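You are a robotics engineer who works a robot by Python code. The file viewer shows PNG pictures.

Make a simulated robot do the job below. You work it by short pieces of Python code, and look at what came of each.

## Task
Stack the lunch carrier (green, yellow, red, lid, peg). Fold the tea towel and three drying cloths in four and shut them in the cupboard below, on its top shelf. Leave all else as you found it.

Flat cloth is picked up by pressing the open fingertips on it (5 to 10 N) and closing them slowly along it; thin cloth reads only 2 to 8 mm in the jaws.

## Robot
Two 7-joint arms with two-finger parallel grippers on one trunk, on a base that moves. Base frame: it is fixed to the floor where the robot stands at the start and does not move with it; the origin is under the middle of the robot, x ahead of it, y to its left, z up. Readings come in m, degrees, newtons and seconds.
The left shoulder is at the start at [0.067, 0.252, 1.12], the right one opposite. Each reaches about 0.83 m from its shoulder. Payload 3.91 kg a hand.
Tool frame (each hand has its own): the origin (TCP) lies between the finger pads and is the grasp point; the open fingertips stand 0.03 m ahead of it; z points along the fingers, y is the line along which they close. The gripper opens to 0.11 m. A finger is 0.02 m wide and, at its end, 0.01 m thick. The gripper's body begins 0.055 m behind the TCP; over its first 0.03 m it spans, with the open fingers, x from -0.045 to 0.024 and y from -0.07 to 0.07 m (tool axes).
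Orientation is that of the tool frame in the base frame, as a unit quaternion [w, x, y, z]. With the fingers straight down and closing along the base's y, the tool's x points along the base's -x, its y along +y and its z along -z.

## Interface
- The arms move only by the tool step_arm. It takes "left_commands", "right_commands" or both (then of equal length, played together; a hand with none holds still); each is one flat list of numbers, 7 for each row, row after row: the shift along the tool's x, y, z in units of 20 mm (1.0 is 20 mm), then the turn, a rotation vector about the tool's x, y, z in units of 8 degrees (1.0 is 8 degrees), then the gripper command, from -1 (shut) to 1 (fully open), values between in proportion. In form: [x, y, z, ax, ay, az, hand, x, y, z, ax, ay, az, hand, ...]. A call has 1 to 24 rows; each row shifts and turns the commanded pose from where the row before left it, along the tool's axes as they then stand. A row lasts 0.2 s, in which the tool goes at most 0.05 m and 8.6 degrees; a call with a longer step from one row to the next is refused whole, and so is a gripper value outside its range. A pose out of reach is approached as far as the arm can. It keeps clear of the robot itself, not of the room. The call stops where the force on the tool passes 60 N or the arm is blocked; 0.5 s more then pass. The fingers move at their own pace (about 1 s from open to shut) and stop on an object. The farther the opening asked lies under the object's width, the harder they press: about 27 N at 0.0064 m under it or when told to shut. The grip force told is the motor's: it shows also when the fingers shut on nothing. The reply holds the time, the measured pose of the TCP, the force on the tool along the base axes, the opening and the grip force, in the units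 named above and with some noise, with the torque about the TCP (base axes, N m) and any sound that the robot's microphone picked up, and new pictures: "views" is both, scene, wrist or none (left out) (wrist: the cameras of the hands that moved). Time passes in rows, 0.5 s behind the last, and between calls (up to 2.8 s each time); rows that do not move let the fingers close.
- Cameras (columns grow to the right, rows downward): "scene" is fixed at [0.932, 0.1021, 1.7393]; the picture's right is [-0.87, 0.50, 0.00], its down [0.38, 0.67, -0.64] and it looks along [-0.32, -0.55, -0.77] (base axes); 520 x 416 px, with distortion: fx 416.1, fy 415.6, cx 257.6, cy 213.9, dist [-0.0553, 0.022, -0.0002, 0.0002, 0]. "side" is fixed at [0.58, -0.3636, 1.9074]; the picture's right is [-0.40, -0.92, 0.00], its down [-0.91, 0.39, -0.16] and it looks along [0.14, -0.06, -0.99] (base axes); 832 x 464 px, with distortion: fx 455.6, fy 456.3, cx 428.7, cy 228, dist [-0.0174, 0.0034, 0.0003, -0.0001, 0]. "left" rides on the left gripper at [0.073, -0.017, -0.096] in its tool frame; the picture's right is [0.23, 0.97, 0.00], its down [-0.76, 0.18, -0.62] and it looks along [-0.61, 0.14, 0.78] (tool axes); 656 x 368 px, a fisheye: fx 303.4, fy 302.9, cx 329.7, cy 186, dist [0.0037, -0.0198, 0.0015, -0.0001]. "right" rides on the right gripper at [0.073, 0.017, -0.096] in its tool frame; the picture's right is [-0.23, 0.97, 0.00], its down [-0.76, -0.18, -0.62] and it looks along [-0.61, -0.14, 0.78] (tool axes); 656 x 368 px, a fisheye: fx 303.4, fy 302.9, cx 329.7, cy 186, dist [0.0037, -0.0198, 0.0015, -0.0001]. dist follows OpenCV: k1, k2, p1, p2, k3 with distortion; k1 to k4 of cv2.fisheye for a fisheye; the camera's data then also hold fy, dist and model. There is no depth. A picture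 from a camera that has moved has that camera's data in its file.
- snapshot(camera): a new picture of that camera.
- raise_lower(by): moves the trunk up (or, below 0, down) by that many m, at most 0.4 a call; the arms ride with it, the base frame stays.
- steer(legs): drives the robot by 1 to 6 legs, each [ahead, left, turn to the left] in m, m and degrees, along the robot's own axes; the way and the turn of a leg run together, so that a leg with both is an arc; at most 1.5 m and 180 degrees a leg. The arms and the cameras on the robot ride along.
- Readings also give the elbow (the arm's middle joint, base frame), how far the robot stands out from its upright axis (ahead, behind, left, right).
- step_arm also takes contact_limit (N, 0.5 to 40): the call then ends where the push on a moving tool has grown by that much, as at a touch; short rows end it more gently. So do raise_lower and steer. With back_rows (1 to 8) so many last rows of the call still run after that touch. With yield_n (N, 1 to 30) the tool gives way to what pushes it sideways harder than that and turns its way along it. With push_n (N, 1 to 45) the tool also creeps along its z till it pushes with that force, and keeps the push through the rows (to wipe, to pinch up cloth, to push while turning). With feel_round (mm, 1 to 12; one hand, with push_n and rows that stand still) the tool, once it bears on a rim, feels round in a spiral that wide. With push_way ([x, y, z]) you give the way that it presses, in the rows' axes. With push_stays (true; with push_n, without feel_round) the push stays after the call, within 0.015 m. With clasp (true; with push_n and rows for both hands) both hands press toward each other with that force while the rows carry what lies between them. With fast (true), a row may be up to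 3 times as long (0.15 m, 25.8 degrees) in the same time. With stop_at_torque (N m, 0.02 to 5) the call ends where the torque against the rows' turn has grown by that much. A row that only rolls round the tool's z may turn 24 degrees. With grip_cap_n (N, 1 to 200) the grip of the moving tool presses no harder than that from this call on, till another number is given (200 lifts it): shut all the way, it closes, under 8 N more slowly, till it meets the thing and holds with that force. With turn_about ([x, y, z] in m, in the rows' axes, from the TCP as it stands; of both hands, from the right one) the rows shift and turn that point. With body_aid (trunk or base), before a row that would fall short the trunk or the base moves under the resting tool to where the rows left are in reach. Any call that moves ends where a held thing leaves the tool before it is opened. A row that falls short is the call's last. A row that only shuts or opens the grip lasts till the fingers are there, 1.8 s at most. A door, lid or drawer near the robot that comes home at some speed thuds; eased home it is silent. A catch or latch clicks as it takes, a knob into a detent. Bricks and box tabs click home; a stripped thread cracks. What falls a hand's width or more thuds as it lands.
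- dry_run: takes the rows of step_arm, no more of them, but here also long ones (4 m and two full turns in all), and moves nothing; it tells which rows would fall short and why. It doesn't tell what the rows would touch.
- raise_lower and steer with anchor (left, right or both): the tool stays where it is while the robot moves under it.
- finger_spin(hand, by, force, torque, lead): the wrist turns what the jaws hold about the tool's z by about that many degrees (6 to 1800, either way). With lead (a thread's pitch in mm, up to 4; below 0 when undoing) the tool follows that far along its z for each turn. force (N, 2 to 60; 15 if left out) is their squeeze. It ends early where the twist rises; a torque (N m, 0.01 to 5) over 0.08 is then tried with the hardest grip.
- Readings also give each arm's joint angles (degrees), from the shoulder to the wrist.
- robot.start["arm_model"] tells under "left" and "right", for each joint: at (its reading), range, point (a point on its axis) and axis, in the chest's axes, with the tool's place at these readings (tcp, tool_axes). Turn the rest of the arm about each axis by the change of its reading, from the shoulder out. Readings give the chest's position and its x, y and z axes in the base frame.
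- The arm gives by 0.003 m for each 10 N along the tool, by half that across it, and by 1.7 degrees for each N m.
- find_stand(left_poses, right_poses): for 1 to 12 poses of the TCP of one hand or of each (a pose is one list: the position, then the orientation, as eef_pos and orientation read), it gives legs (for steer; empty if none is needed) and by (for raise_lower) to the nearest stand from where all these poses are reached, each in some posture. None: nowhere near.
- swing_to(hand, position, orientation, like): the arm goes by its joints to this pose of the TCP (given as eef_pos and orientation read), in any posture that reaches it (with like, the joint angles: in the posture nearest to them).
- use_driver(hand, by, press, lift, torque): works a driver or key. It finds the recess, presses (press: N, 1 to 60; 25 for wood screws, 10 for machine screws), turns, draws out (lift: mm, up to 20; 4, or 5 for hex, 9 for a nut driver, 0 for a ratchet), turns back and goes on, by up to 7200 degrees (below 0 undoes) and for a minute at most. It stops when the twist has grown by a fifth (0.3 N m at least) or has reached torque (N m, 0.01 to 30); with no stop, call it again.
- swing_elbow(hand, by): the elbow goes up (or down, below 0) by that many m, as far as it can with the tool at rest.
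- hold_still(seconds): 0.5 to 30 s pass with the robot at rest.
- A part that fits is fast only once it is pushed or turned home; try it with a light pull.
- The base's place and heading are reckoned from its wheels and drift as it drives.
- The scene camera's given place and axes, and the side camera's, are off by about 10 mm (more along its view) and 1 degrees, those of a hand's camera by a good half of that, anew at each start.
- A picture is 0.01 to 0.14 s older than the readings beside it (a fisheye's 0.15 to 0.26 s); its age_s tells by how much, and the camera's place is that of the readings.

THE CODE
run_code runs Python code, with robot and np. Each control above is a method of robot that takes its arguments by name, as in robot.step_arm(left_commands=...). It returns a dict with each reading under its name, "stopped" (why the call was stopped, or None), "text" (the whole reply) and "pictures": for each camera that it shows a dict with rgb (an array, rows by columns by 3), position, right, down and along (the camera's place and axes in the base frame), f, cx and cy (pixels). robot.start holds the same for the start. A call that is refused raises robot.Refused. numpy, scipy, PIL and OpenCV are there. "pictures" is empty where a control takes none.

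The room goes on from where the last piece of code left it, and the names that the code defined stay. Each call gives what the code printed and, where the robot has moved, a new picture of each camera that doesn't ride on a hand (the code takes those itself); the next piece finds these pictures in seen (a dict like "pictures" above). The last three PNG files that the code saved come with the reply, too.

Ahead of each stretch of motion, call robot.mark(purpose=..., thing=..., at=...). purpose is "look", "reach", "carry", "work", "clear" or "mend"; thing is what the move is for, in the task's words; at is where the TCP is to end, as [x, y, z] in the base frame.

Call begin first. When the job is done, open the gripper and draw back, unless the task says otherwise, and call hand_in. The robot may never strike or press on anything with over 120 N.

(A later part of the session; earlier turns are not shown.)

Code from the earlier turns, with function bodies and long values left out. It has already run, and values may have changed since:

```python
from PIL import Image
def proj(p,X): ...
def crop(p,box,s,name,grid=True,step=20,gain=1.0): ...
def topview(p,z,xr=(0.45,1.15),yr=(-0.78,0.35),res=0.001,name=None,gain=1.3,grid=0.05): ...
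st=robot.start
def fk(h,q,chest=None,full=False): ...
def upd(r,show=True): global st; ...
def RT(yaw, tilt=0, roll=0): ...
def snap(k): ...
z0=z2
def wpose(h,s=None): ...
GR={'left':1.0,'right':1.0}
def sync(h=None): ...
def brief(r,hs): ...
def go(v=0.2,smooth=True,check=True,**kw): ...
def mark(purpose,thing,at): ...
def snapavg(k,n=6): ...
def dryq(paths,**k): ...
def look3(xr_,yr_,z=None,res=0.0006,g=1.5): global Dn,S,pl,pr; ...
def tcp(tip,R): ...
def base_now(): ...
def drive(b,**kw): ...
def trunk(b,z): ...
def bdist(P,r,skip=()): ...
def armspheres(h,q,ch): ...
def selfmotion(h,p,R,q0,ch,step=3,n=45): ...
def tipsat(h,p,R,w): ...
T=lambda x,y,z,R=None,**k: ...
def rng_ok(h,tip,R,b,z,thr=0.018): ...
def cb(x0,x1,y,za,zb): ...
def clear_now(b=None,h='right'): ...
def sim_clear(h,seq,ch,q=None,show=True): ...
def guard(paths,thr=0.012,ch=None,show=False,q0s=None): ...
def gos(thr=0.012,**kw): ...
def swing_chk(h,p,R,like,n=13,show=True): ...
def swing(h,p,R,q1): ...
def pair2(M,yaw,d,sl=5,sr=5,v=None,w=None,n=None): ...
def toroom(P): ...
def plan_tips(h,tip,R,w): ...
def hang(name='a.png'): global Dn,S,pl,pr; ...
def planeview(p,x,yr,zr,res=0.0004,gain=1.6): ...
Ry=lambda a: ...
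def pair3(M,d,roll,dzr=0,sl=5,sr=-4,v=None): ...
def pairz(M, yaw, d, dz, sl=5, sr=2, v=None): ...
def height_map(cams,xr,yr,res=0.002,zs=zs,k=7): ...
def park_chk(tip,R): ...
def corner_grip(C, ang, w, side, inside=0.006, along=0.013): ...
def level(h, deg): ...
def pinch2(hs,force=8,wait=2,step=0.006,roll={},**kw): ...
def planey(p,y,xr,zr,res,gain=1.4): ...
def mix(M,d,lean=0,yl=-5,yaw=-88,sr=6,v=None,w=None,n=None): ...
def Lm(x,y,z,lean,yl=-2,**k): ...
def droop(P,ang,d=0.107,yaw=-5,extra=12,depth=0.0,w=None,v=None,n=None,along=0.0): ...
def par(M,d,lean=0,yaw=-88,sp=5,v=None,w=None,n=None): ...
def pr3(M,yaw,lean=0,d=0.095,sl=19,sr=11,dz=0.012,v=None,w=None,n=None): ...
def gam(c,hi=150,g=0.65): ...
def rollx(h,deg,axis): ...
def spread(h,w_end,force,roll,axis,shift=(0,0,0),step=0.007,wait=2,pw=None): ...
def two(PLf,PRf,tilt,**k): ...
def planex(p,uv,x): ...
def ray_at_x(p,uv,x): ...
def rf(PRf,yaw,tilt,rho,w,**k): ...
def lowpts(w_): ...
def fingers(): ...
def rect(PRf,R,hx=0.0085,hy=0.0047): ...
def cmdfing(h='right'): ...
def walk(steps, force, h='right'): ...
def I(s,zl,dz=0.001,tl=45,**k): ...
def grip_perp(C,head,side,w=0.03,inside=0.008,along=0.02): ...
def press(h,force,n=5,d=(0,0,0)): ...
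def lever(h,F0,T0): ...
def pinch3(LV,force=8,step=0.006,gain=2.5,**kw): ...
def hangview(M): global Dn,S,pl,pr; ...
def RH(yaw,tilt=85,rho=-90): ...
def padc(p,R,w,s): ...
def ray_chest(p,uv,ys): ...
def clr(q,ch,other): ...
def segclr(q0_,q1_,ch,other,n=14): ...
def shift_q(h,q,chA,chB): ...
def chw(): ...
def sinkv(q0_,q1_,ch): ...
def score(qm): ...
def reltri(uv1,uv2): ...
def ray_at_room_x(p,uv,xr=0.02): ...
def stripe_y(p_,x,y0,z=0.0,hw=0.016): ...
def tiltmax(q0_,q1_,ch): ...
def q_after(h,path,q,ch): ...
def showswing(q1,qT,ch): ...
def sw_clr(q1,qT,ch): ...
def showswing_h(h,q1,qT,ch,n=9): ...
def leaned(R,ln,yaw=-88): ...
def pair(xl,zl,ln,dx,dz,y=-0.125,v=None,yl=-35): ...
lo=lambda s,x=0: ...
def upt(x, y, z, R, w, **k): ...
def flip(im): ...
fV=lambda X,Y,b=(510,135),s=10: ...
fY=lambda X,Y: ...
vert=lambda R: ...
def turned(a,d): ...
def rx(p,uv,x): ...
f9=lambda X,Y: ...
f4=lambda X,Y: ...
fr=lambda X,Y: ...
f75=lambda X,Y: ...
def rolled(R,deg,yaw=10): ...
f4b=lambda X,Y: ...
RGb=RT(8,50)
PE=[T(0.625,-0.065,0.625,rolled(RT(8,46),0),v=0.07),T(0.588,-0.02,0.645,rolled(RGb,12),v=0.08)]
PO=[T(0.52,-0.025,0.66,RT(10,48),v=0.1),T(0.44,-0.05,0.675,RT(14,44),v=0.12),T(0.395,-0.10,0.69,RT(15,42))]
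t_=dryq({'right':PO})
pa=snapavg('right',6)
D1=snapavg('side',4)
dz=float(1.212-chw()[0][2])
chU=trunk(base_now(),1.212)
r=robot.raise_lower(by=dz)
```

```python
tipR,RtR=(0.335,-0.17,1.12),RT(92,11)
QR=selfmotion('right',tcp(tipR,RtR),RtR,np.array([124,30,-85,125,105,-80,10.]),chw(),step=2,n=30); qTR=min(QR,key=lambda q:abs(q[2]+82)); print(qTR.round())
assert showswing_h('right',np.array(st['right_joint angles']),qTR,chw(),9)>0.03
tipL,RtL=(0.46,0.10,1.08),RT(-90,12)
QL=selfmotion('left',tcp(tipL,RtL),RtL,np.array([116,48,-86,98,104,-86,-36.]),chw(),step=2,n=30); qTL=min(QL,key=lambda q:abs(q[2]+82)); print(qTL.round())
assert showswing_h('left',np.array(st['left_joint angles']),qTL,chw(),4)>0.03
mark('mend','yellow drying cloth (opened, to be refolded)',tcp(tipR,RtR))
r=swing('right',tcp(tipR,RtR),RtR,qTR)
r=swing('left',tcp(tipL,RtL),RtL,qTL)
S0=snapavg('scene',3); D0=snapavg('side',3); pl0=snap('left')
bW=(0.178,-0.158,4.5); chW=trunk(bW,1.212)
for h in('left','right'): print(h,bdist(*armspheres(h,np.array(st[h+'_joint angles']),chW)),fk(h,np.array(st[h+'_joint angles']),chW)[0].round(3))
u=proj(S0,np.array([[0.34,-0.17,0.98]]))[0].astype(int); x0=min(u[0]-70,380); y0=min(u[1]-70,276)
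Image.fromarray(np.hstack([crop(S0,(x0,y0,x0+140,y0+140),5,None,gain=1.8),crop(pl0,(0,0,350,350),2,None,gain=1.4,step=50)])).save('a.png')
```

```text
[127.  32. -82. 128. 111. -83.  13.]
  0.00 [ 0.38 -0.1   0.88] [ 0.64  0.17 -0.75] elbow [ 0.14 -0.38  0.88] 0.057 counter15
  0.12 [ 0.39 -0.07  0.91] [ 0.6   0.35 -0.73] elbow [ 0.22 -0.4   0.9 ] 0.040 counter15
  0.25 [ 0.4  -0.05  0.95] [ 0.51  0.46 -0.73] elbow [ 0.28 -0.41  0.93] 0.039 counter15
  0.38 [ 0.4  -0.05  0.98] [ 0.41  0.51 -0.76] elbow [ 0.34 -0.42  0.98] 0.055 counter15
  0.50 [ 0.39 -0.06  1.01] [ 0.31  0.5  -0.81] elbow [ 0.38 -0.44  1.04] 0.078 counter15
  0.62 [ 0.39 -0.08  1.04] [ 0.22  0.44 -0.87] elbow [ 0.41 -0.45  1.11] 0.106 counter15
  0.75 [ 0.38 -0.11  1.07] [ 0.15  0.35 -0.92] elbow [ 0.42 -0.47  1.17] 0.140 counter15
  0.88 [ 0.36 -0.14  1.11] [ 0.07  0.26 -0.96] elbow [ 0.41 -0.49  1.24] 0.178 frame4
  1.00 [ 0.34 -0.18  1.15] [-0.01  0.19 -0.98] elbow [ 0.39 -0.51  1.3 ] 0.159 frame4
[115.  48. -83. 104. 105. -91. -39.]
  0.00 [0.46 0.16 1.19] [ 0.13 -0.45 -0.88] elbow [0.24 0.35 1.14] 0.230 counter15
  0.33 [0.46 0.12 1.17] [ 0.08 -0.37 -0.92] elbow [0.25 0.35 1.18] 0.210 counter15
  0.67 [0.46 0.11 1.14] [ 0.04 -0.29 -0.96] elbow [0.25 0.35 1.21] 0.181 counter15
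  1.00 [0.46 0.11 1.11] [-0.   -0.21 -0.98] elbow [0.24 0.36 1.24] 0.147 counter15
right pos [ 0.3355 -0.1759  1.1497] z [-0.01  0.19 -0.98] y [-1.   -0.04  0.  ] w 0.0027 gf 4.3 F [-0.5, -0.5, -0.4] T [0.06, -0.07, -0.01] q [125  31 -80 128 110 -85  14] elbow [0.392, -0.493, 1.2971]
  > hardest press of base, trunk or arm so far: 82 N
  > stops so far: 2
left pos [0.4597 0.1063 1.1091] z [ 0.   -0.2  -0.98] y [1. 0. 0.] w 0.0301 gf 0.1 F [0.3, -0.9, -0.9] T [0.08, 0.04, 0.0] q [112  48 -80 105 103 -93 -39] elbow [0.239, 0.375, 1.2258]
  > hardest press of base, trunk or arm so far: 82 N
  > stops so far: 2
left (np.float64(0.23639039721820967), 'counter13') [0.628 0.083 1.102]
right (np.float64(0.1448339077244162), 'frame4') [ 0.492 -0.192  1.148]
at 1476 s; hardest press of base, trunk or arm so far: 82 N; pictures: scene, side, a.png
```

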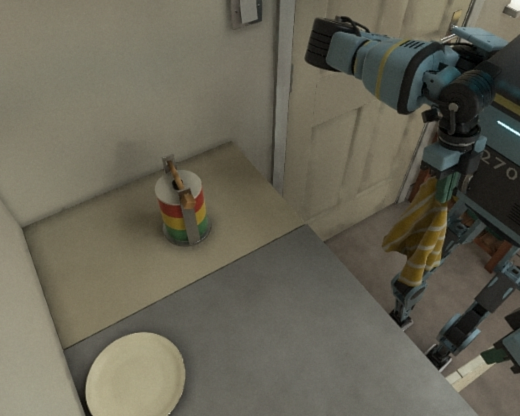

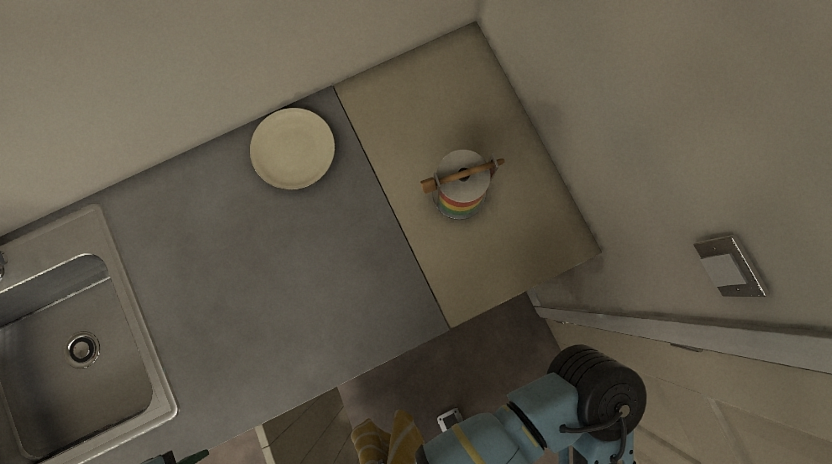

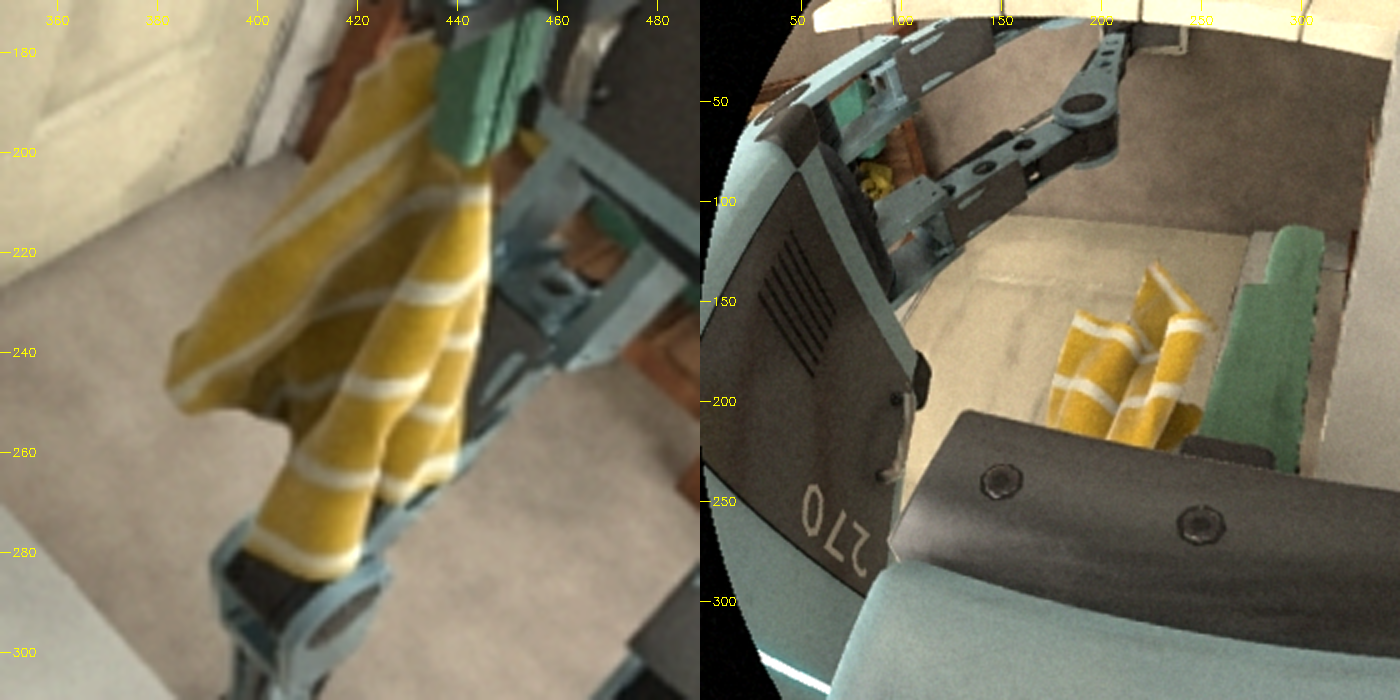

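```python
GR['right']=-1.0
mark('mend','yellow drying cloth (opened, to be refolded)',tcp((0.45,-0.13,1.16),RtR))
r=go(right=[T(0.335,-0.115,1.20,RtR,w=0.0)],v=0.15); assert not r['stopped']
r=drive(bW); assert 'leant' not in r['text'] and not r['stopped']; brief(r,['left','right'])
S0=snapavg('scene',3); D0=snapavg('side',3); pl0=snap('left'); pr0=snap('right')
u=proj(S0,np.array([[0.49,-0.13,1.05]]))[0].astype(int); x0=min(u[0]-75,370); y0=min(u[1]-75,266)
Image.fromarray(np.hstack([crop(S0,(x0,y0,x0+150,y0+150),5,None,gain=1.8),crop(pl0,(0,0,375,375-7),2,None,gain=1.4,step=50)[:736].repeat(1,0) if False else np.pad(crop(pl0,(0,0,375,368),2,None,gain=1.4,step=50),((0,14),(0,0),(0,0)))])).save('a.png')
crop(pr0,(100,0,600,260),3,'b.png',gain=1.4,step=50);
```

```text
right pos [ 0.3352 -0.1209  1.2301] z [-0.01  0.2  -0.98] y [-1.   -0.04  0.  ] w 0.0027 gf 5.2 F [-0.8, -0.1, -0.5] T [0.01, -0.11, -0.01] q [132  20 -75 113 118 -90  13] elbow [0.39, -0.4332, 1.344]
  > right joints allow a turn about the tool's z of: [180.0, -190.0]
  > hardest press of base, trunk or arm so far: 82 N
  > stops so far: 2
stopped None base [ 0.1784 -0.161   4.5303]
  > hardest press of base, trunk or arm so far: 82 N
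  > stops so far: 2
left pos [0.6278 0.0816 1.1097] z [-0.01 -0.21 -0.98] y [ 1.   -0.04  0.  ] w 0.0301 gf 0.1 F [1.1, -0.9, -0.4] T [0.09, 0.15, -0.01] q [112  48 -80 105 103 -93 -39] elbow [0.419, 0.3599, 1.2271]
right pos [ 0.4922 -0.1401  1.2301] z [ 0.    0.2  -0.98] y [-1.    0.01 -0.  ] w 0.0027 gf 4.6 F [-0.8, -0.5, -0.5] T [0.07, -0.1, -0.01] q [132  20 -75 113 118 -90  13] elbow [0.533, -0.454, 1.3439]
  > hardest press of base, trunk or arm so far: 82 N
  > stops so far: 2
at 1480 s; hardest press of base, trunk or arm so far: 82 N; pictures: scene, side, a.png, b.png
```

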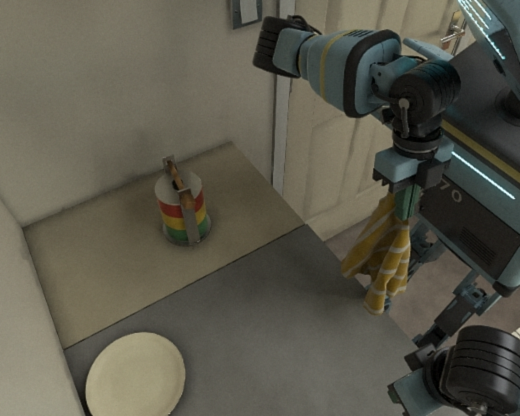

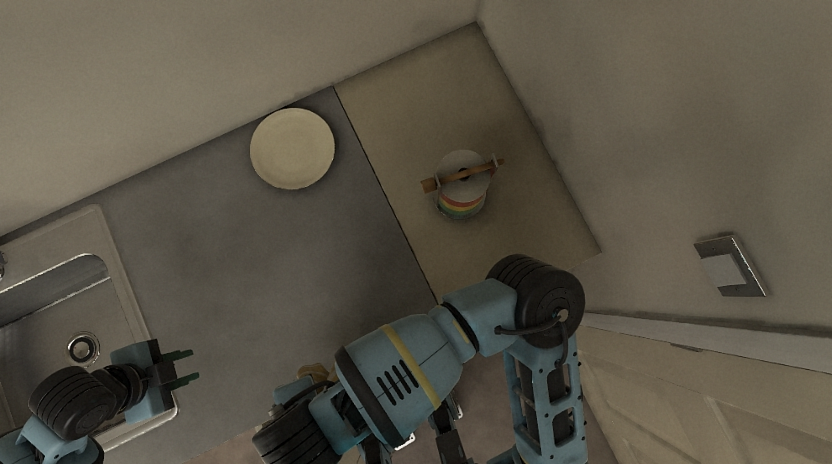

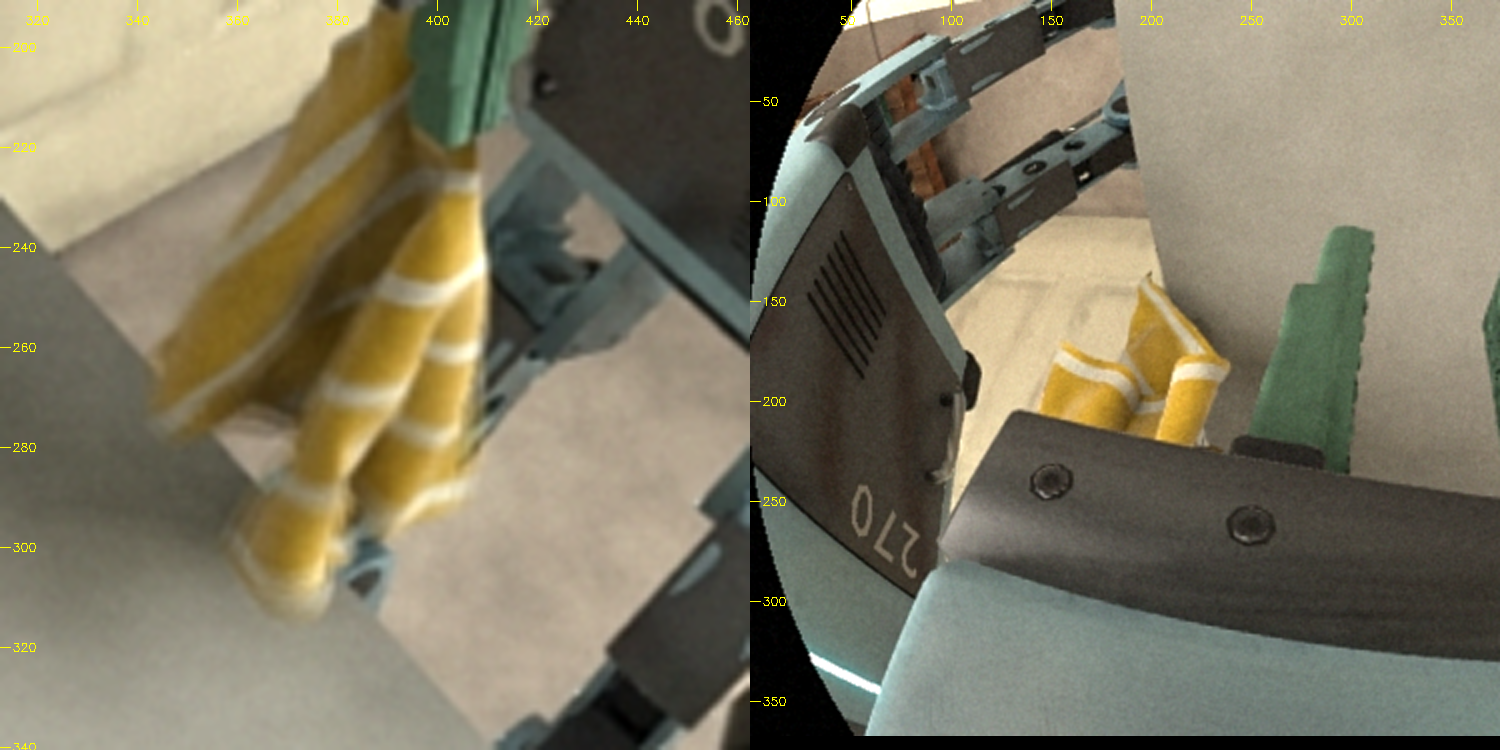

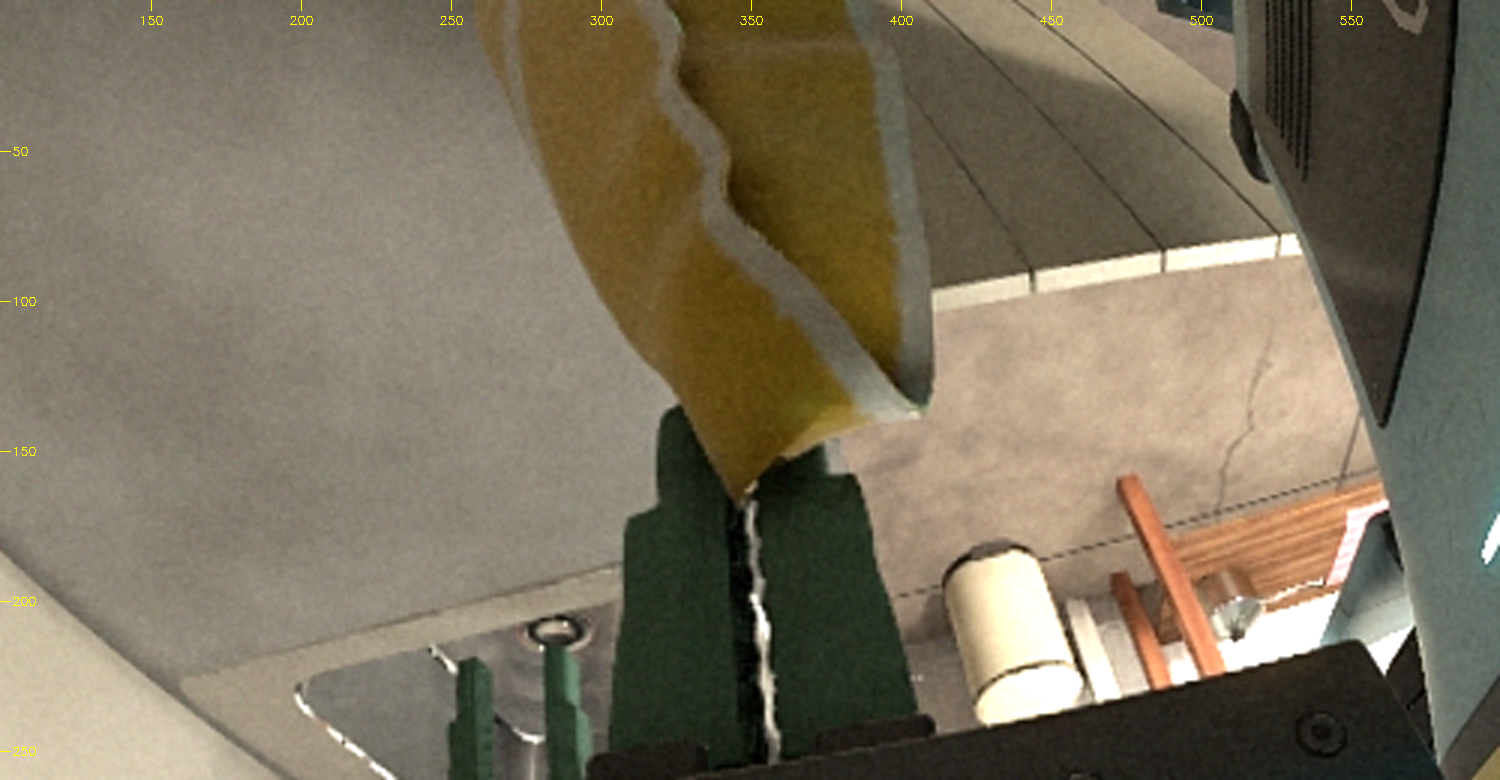

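```python
P_=[T(0.53,-0.13,1.195,RT(20,14),v=0.12),T(0.63,-0.125,1.105,RT(5,8)),T(0.73,-0.12,1.005,RT(5,2)),T(0.805,-0.12,0.93,RT(5,-4),v=0.12)]
print(guard({'right':P_},0.03,ch=chw(),show=True)); t_=dryq({'right':P_}); print(t_); assert 'every row' in t_
mark('mend','yellow drying cloth (opened, to be refolded)',P_[-1]['p'])
r=go(right=P_,v=0.17); assert not r['stopped']
look3((0.44,0.90),(-0.34,0.12),res=0.0007)
```

```text
right 0 [ 0.523 -0.132  1.224] min 0.197 frame4 [145  17 -89 112 113 -85  80] elbow [ 0.5  -0.46  1.4 ] err 0.000
   right 1 [ 0.626 -0.125  1.135] min 0.218 carrier4 [ 134   13 -100   96  107  -82   80] elbow [ 0.54 -0.43  1.35] err 0.000
   right 2 [ 0.729 -0.12   1.035] min 0.149 carrier4 [ 120    5 -106   68  104  -80   60] elbow [ 0.57 -0.38  1.26] err 0.000
   right 3 [ 0.807 -0.12   0.96 ] min 0.104 counter14 [ 106  -10 -104   17  104  -85   34] elbow [ 0.55 -0.29  1.19] err 0.043
(np.float64(0.10395969421666332), 'right3counter14')
right hand would fall short: row 23, 24 (row 23: the arm is stretched; short by 0.009 m and 0.0 degrees; the last pose is in reach with the trunk moved by -0.05 m)
Traceback (most recent call last):
  File "code538", line 2, in <module>
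    print(guard({'right':P_},0.03,ch=chw(),show=True)); t_=dryq({'right':P_}); print(t_); assert 'every row' in t_
                                                                                                 ^^^^^^^^^^^^^^^^^
AssertionError
at 1483 s; hardest press of base, trunk or arm so far: 82 N; pictures: scene, side
```

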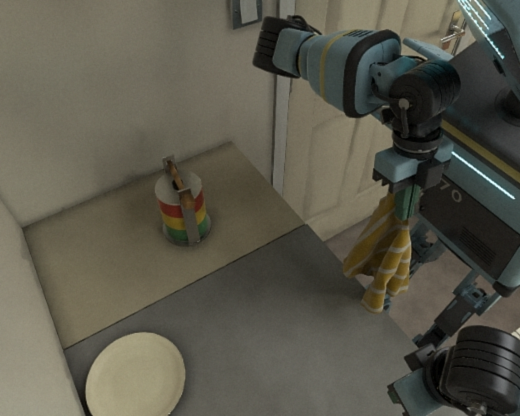

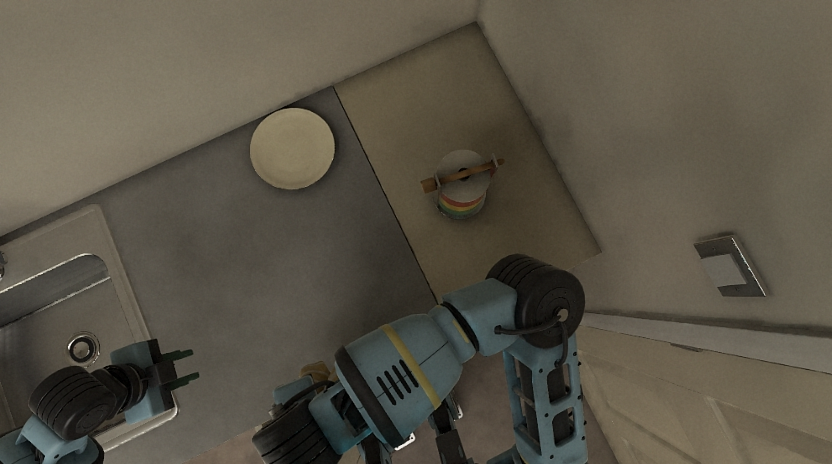

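```python
P_=[T(0.53,-0.13,1.19,RT(25,14),v=0.12),T(0.63,-0.13,1.10,RT(10,10)),T(0.73,-0.13,1.0,RT(10,9)),T(0.80,-0.13,0.93,RT(10,8),v=0.12)]
print(guard({'right':P_},0.03,ch=chw(),show=True)); t_=dryq({'right':P_}); print(t_); assert 'every row' in t_
mark('mend','yellow drying cloth (opened, to be refolded)',P_[-1]['p'])
r=go(right=P_,v=0.17); assert not r['stopped']
look3((0.44,0.90),(-0.34,0.12),res=0.0007)
```

```text
right 0 [ 0.523 -0.133  1.219] min 0.196 frame4 [144  18 -89 113 113 -84  75] elbow [ 0.51 -0.46  1.4 ] err 0.000
   right 1 [ 0.625 -0.131  1.13 ] min 0.213 frame4 [ 134   15 -101   99  104  -80   77] elbow [ 0.54 -0.44  1.34] err 0.000
   right 2 [ 0.725 -0.131  1.03 ] min 0.147 carrier4 [ 121   10 -107   79   98  -74   62] elbow [ 0.57 -0.41  1.27] err 0.000
   right 3 [ 0.796 -0.131  0.96 ] min 0.094 counter13 [ 111    1 -109   52   98  -71   45] elbow [ 0.57 -0.36  1.21] err 0.000
(np.float64(0.0943203789871522), 'right3counter13')
every row is in reach
right pos [ 0.7963 -0.13    0.9593] z [ 0.14  0.03 -0.99] y [-0.17  0.99  0.01] w 0.0027 gf 4.9 F [-1.2, -1.2, -0.8] T [0.15, -0.16, 0.04] q [ 110    1 -106   52   96  -72   45] elbow [0.566, -0.342, 1.2079]
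  > right joints allow a turn about the tool's z of: [130.0, -210.0]
  > hardest press of base, trunk or arm so far: 82 N
  > stops so far: 2
at 1489 s; hardest press of base, trunk or arm so far: 82 N; pictures: scene, side, a.png, b.png
```

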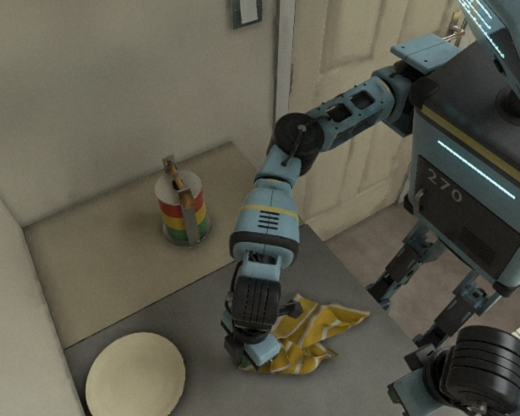

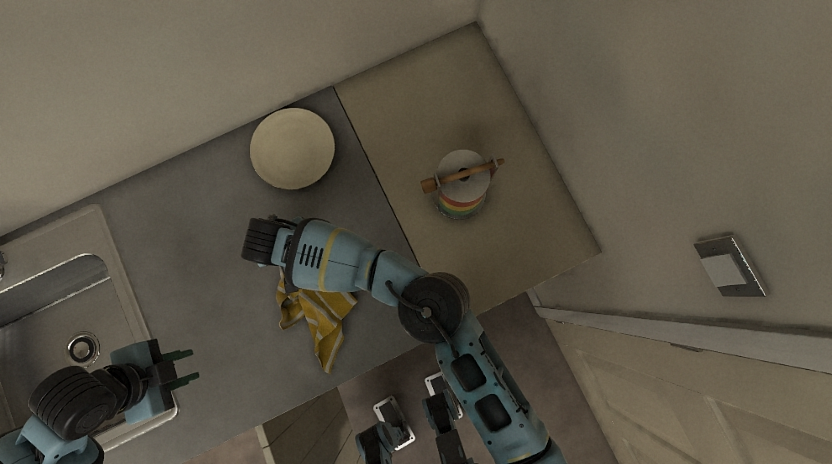

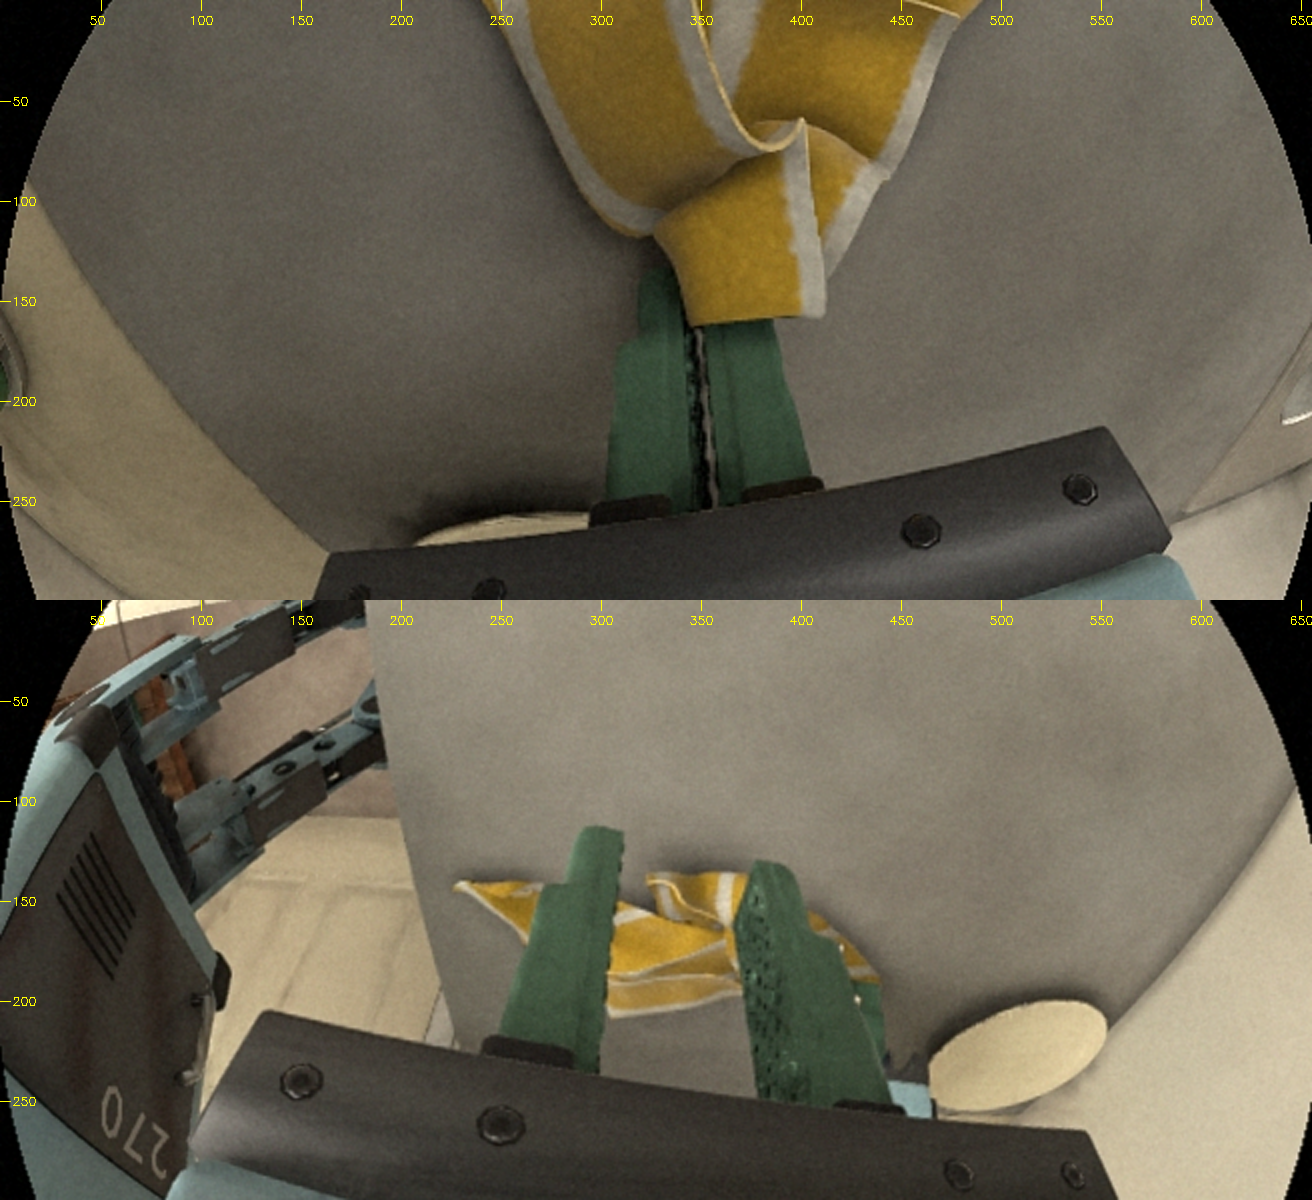

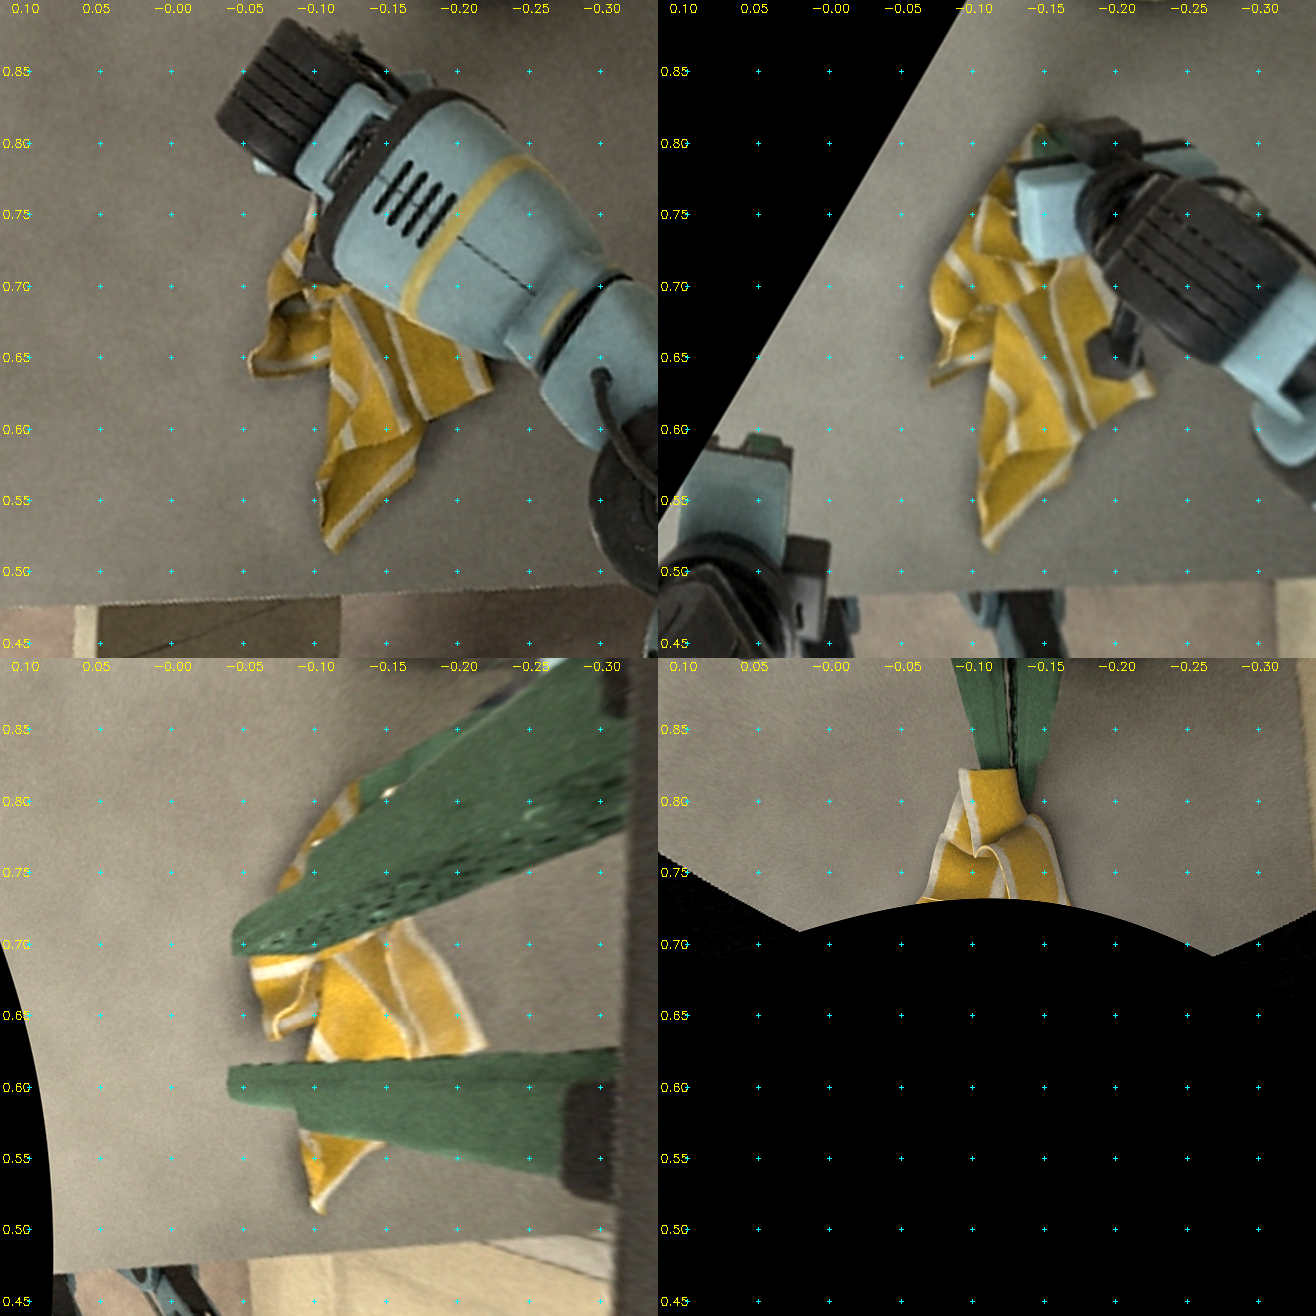

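```python
p,R=wpose('right'); tip=p+0.03*R[:,2]
PR=[T(*(tip+[0.002,0,0.0]),R,w=0.028,n=3),T(tip[0]+0.012,tip[1],0.99,R,w=0.035),T(0.70,-0.22,1.03,RT(50,12),w=0.046),T(0.58,-0.235,1.01,RT(88,14))]
pL,RL_=wpose('left'); tL=pL+0.03*RL_[:,2]
PL=[T(*tL,RL_),T(0.63,0.06,1.06,RL_),T(0.635,0.04,1.03,RT(-90,16)),T(0.64,0.02,1.0,RT(-90,18),w=0.046)]
print(guard({'right':PR,'left':PL},0.03,ch=chw())); t_=dryq({'right':PR,'left':PL}); print(t_); assert 'every row' in t_
mark('mend','yellow drying cloth (opened, to be refolded)',PR[-1]['p'])
r=go(right=PR,left=PL,v=0.18); assert not r['stopped']
pr=snapavg('right',3); pl=snapavg('left',3); Dn=snapavg('side',6); S=snapavg('scene',6)
Image.fromarray(np.vstack([crop(pr,(100,0,600,260),3,None,step=50,gain=1.3),crop(pl,(100,0,600,260),3,None,step=50,gain=1.3)])).save('a.png')
Image.fromarray(np.hstack([topview(p_,z0+0.008,(0.48,0.85),(-0.28,0.0),0.0003,None,gain=1.6) for p_ in (Dn,S)])).save('b.png')
```

```text
(np.float64(0.08297925075576335), 'right3frame4')
every row is in reach
left pos [0.6402 0.0284 1.0281] z [-0.   -0.31 -0.95] y [ 1. -0. -0.] w 0.0461 gf 0.1 F [0.5, -1.0, -0.7] T [0.08, 0.08, 0.0] q [102  44 -81 104  97 -80 -35] elbow [0.4378, 0.3419, 1.1811]
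right pos [ 0.581  -0.2421  1.0386] z [ 0.01  0.24 -0.97] y [-1.    0.04 -0.  ] w 0.0458 gf 0.2 F [-0.9, -0.1, -0.2] T [0.01, -0.12, -0.02] q [ 120   42 -100  122   98  -70   -5] elbow [0.514, -0.5688, 1.2549]
  > left joints allow a turn about the tool's z of: [130.0, -210.0]
  > right joints allow a turn about the tool's z of: [180.0, -160.0]
  > hardest press of base, trunk or arm so far: 82 N
  > stops so far: 2
at 1493 s; hardest press of base, trunk or arm so far: 82 N; pictures: scene, side, a.png, b.png
```

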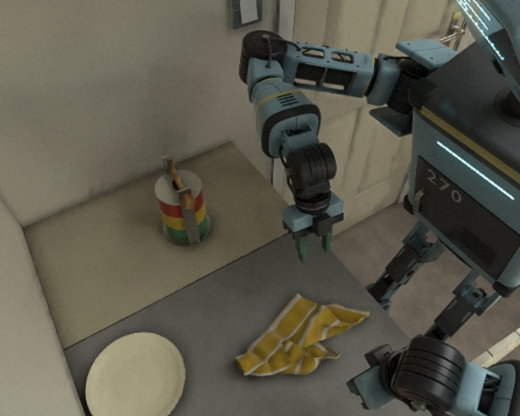

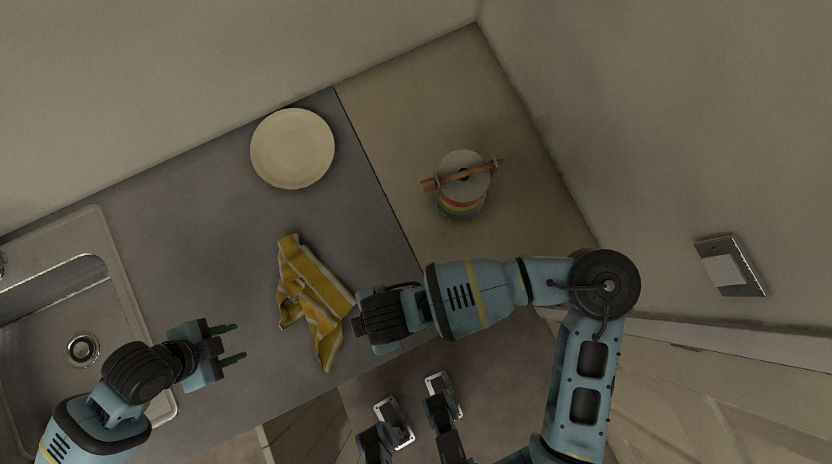

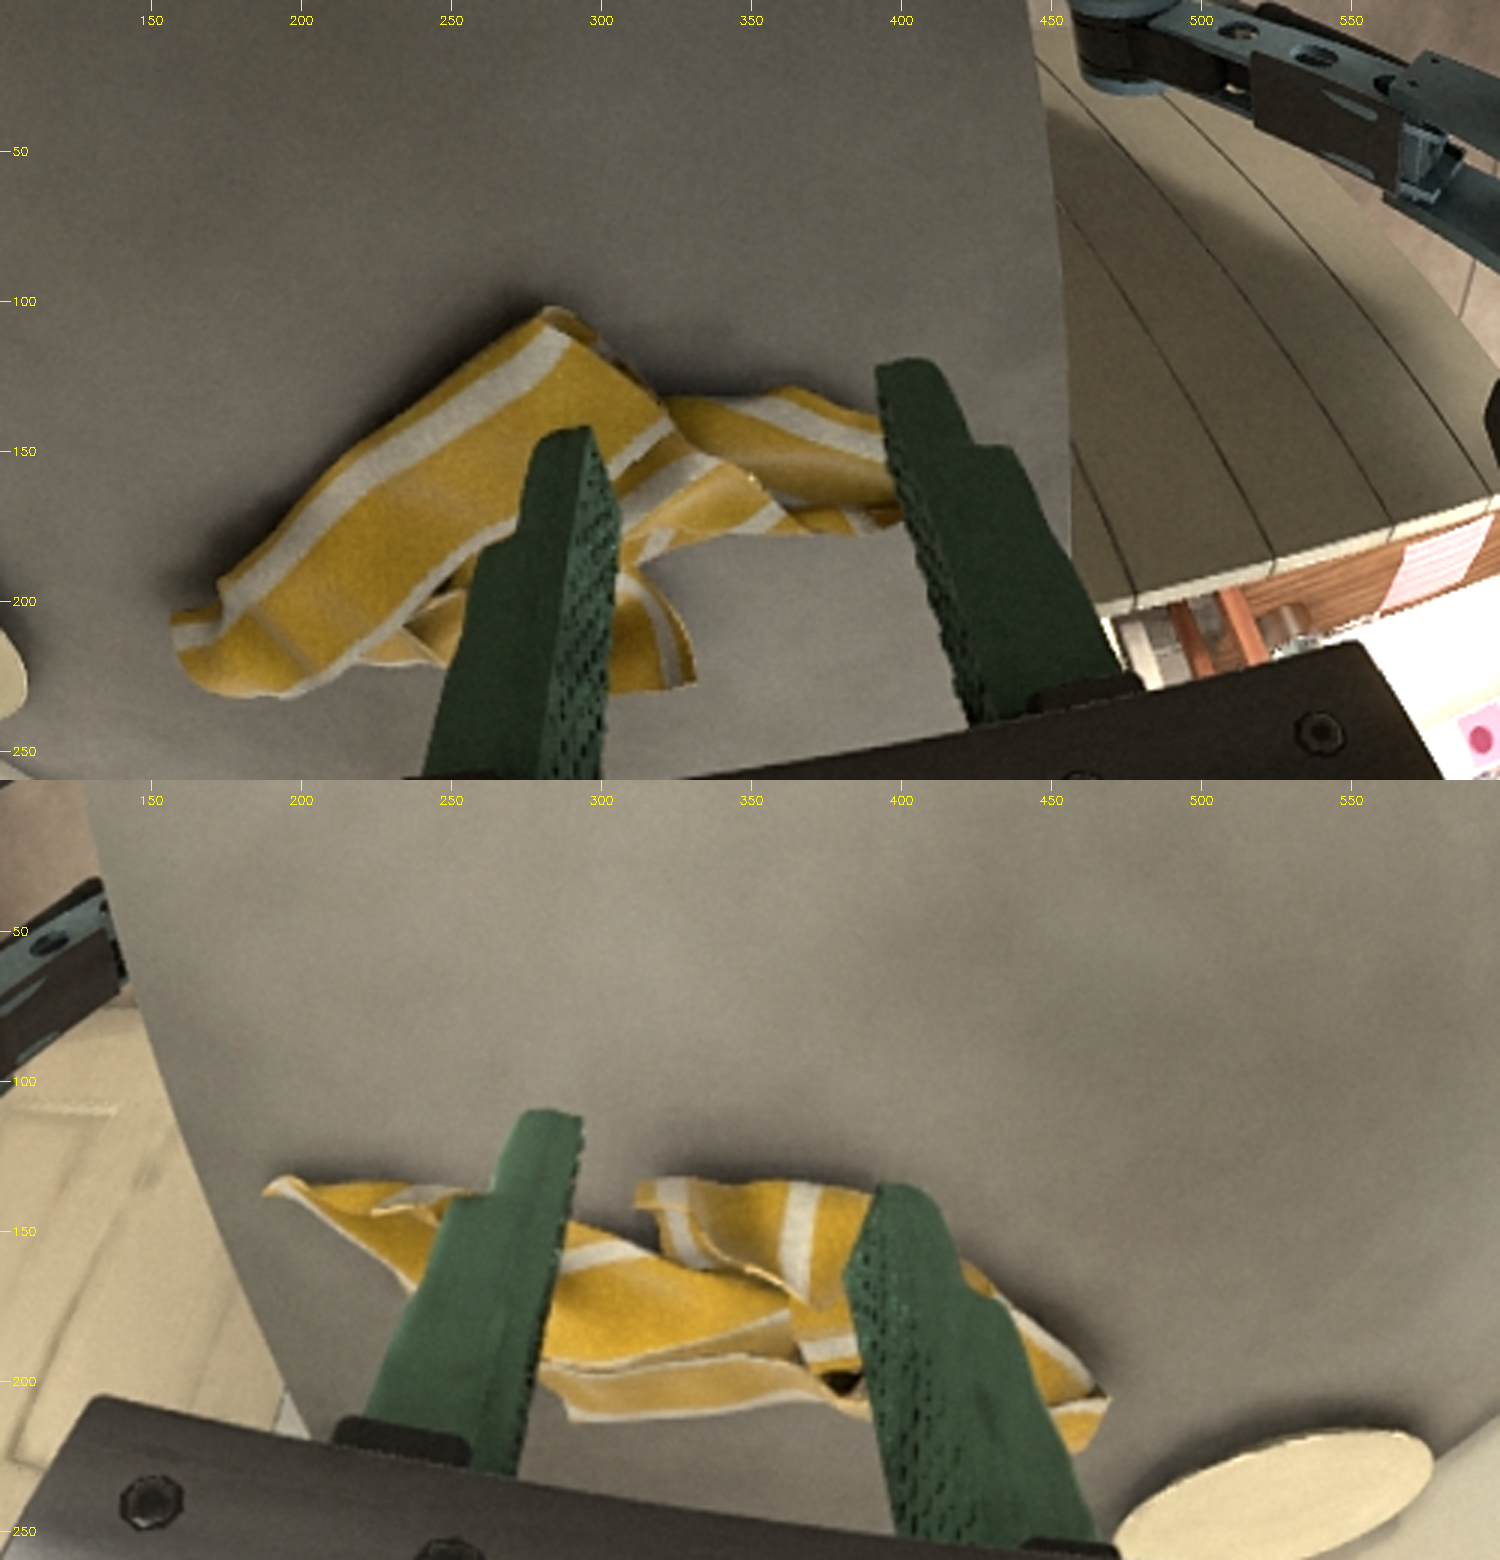

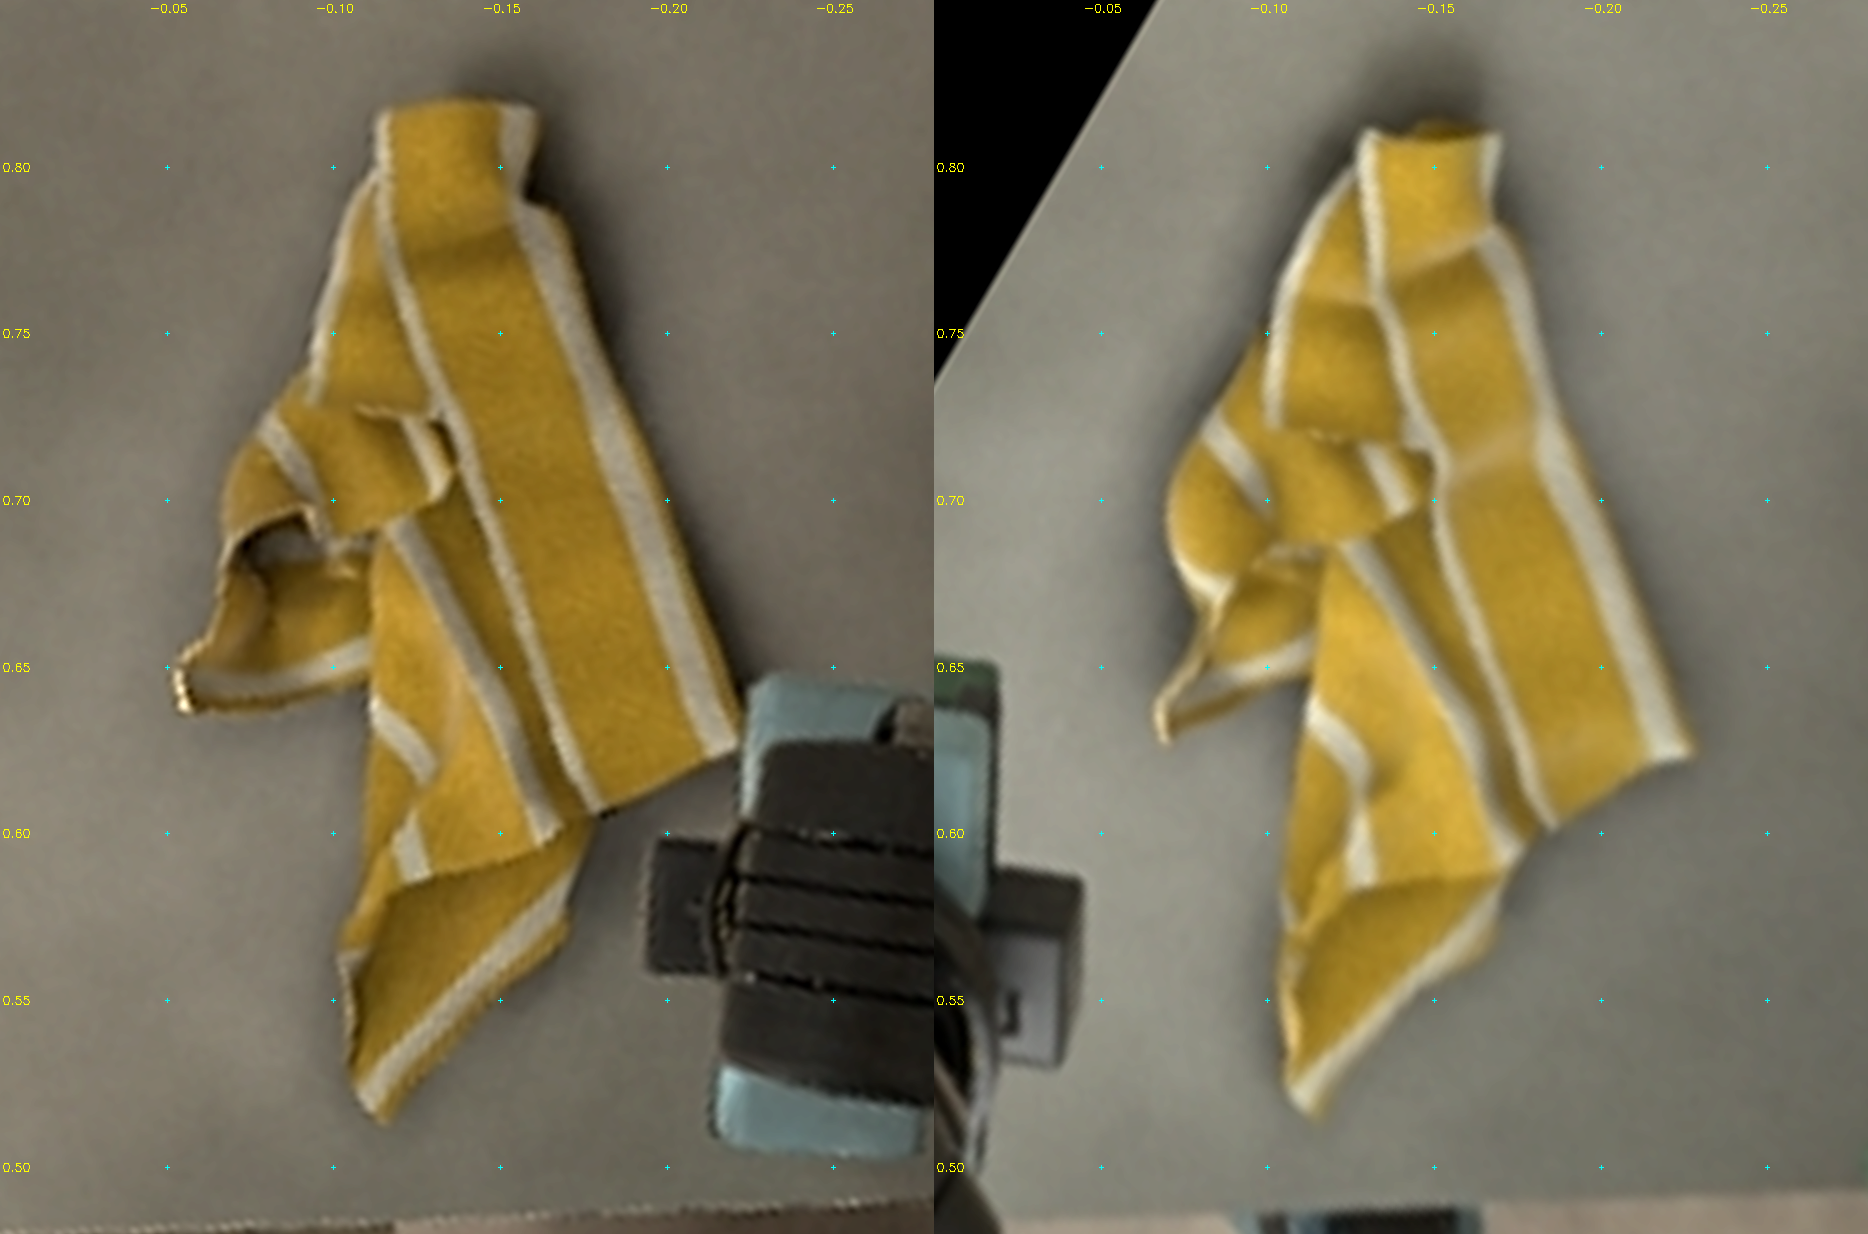

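```python
pr=snapavg('right',8); pl=snapavg('left',8)
Image.fromarray(np.vstack([crop(pl,(290,115,410,200),12,None,step=10,gain=1.3),crop(pr,(270,175,390,240),12,None,step=10,gain=1.9)])).save('a.png')
Image.fromarray(np.hstack([crop(Dn,(268,285,318,340),14,None,step=10,gain=2.0),crop(S,(298,335,348,390),14,None,step=10,gain=2.0)])).save('b.png')
```

```text
at 1493 s; hardest press of base, trunk or arm so far: 82 N; pictures: a.png, b.png
```

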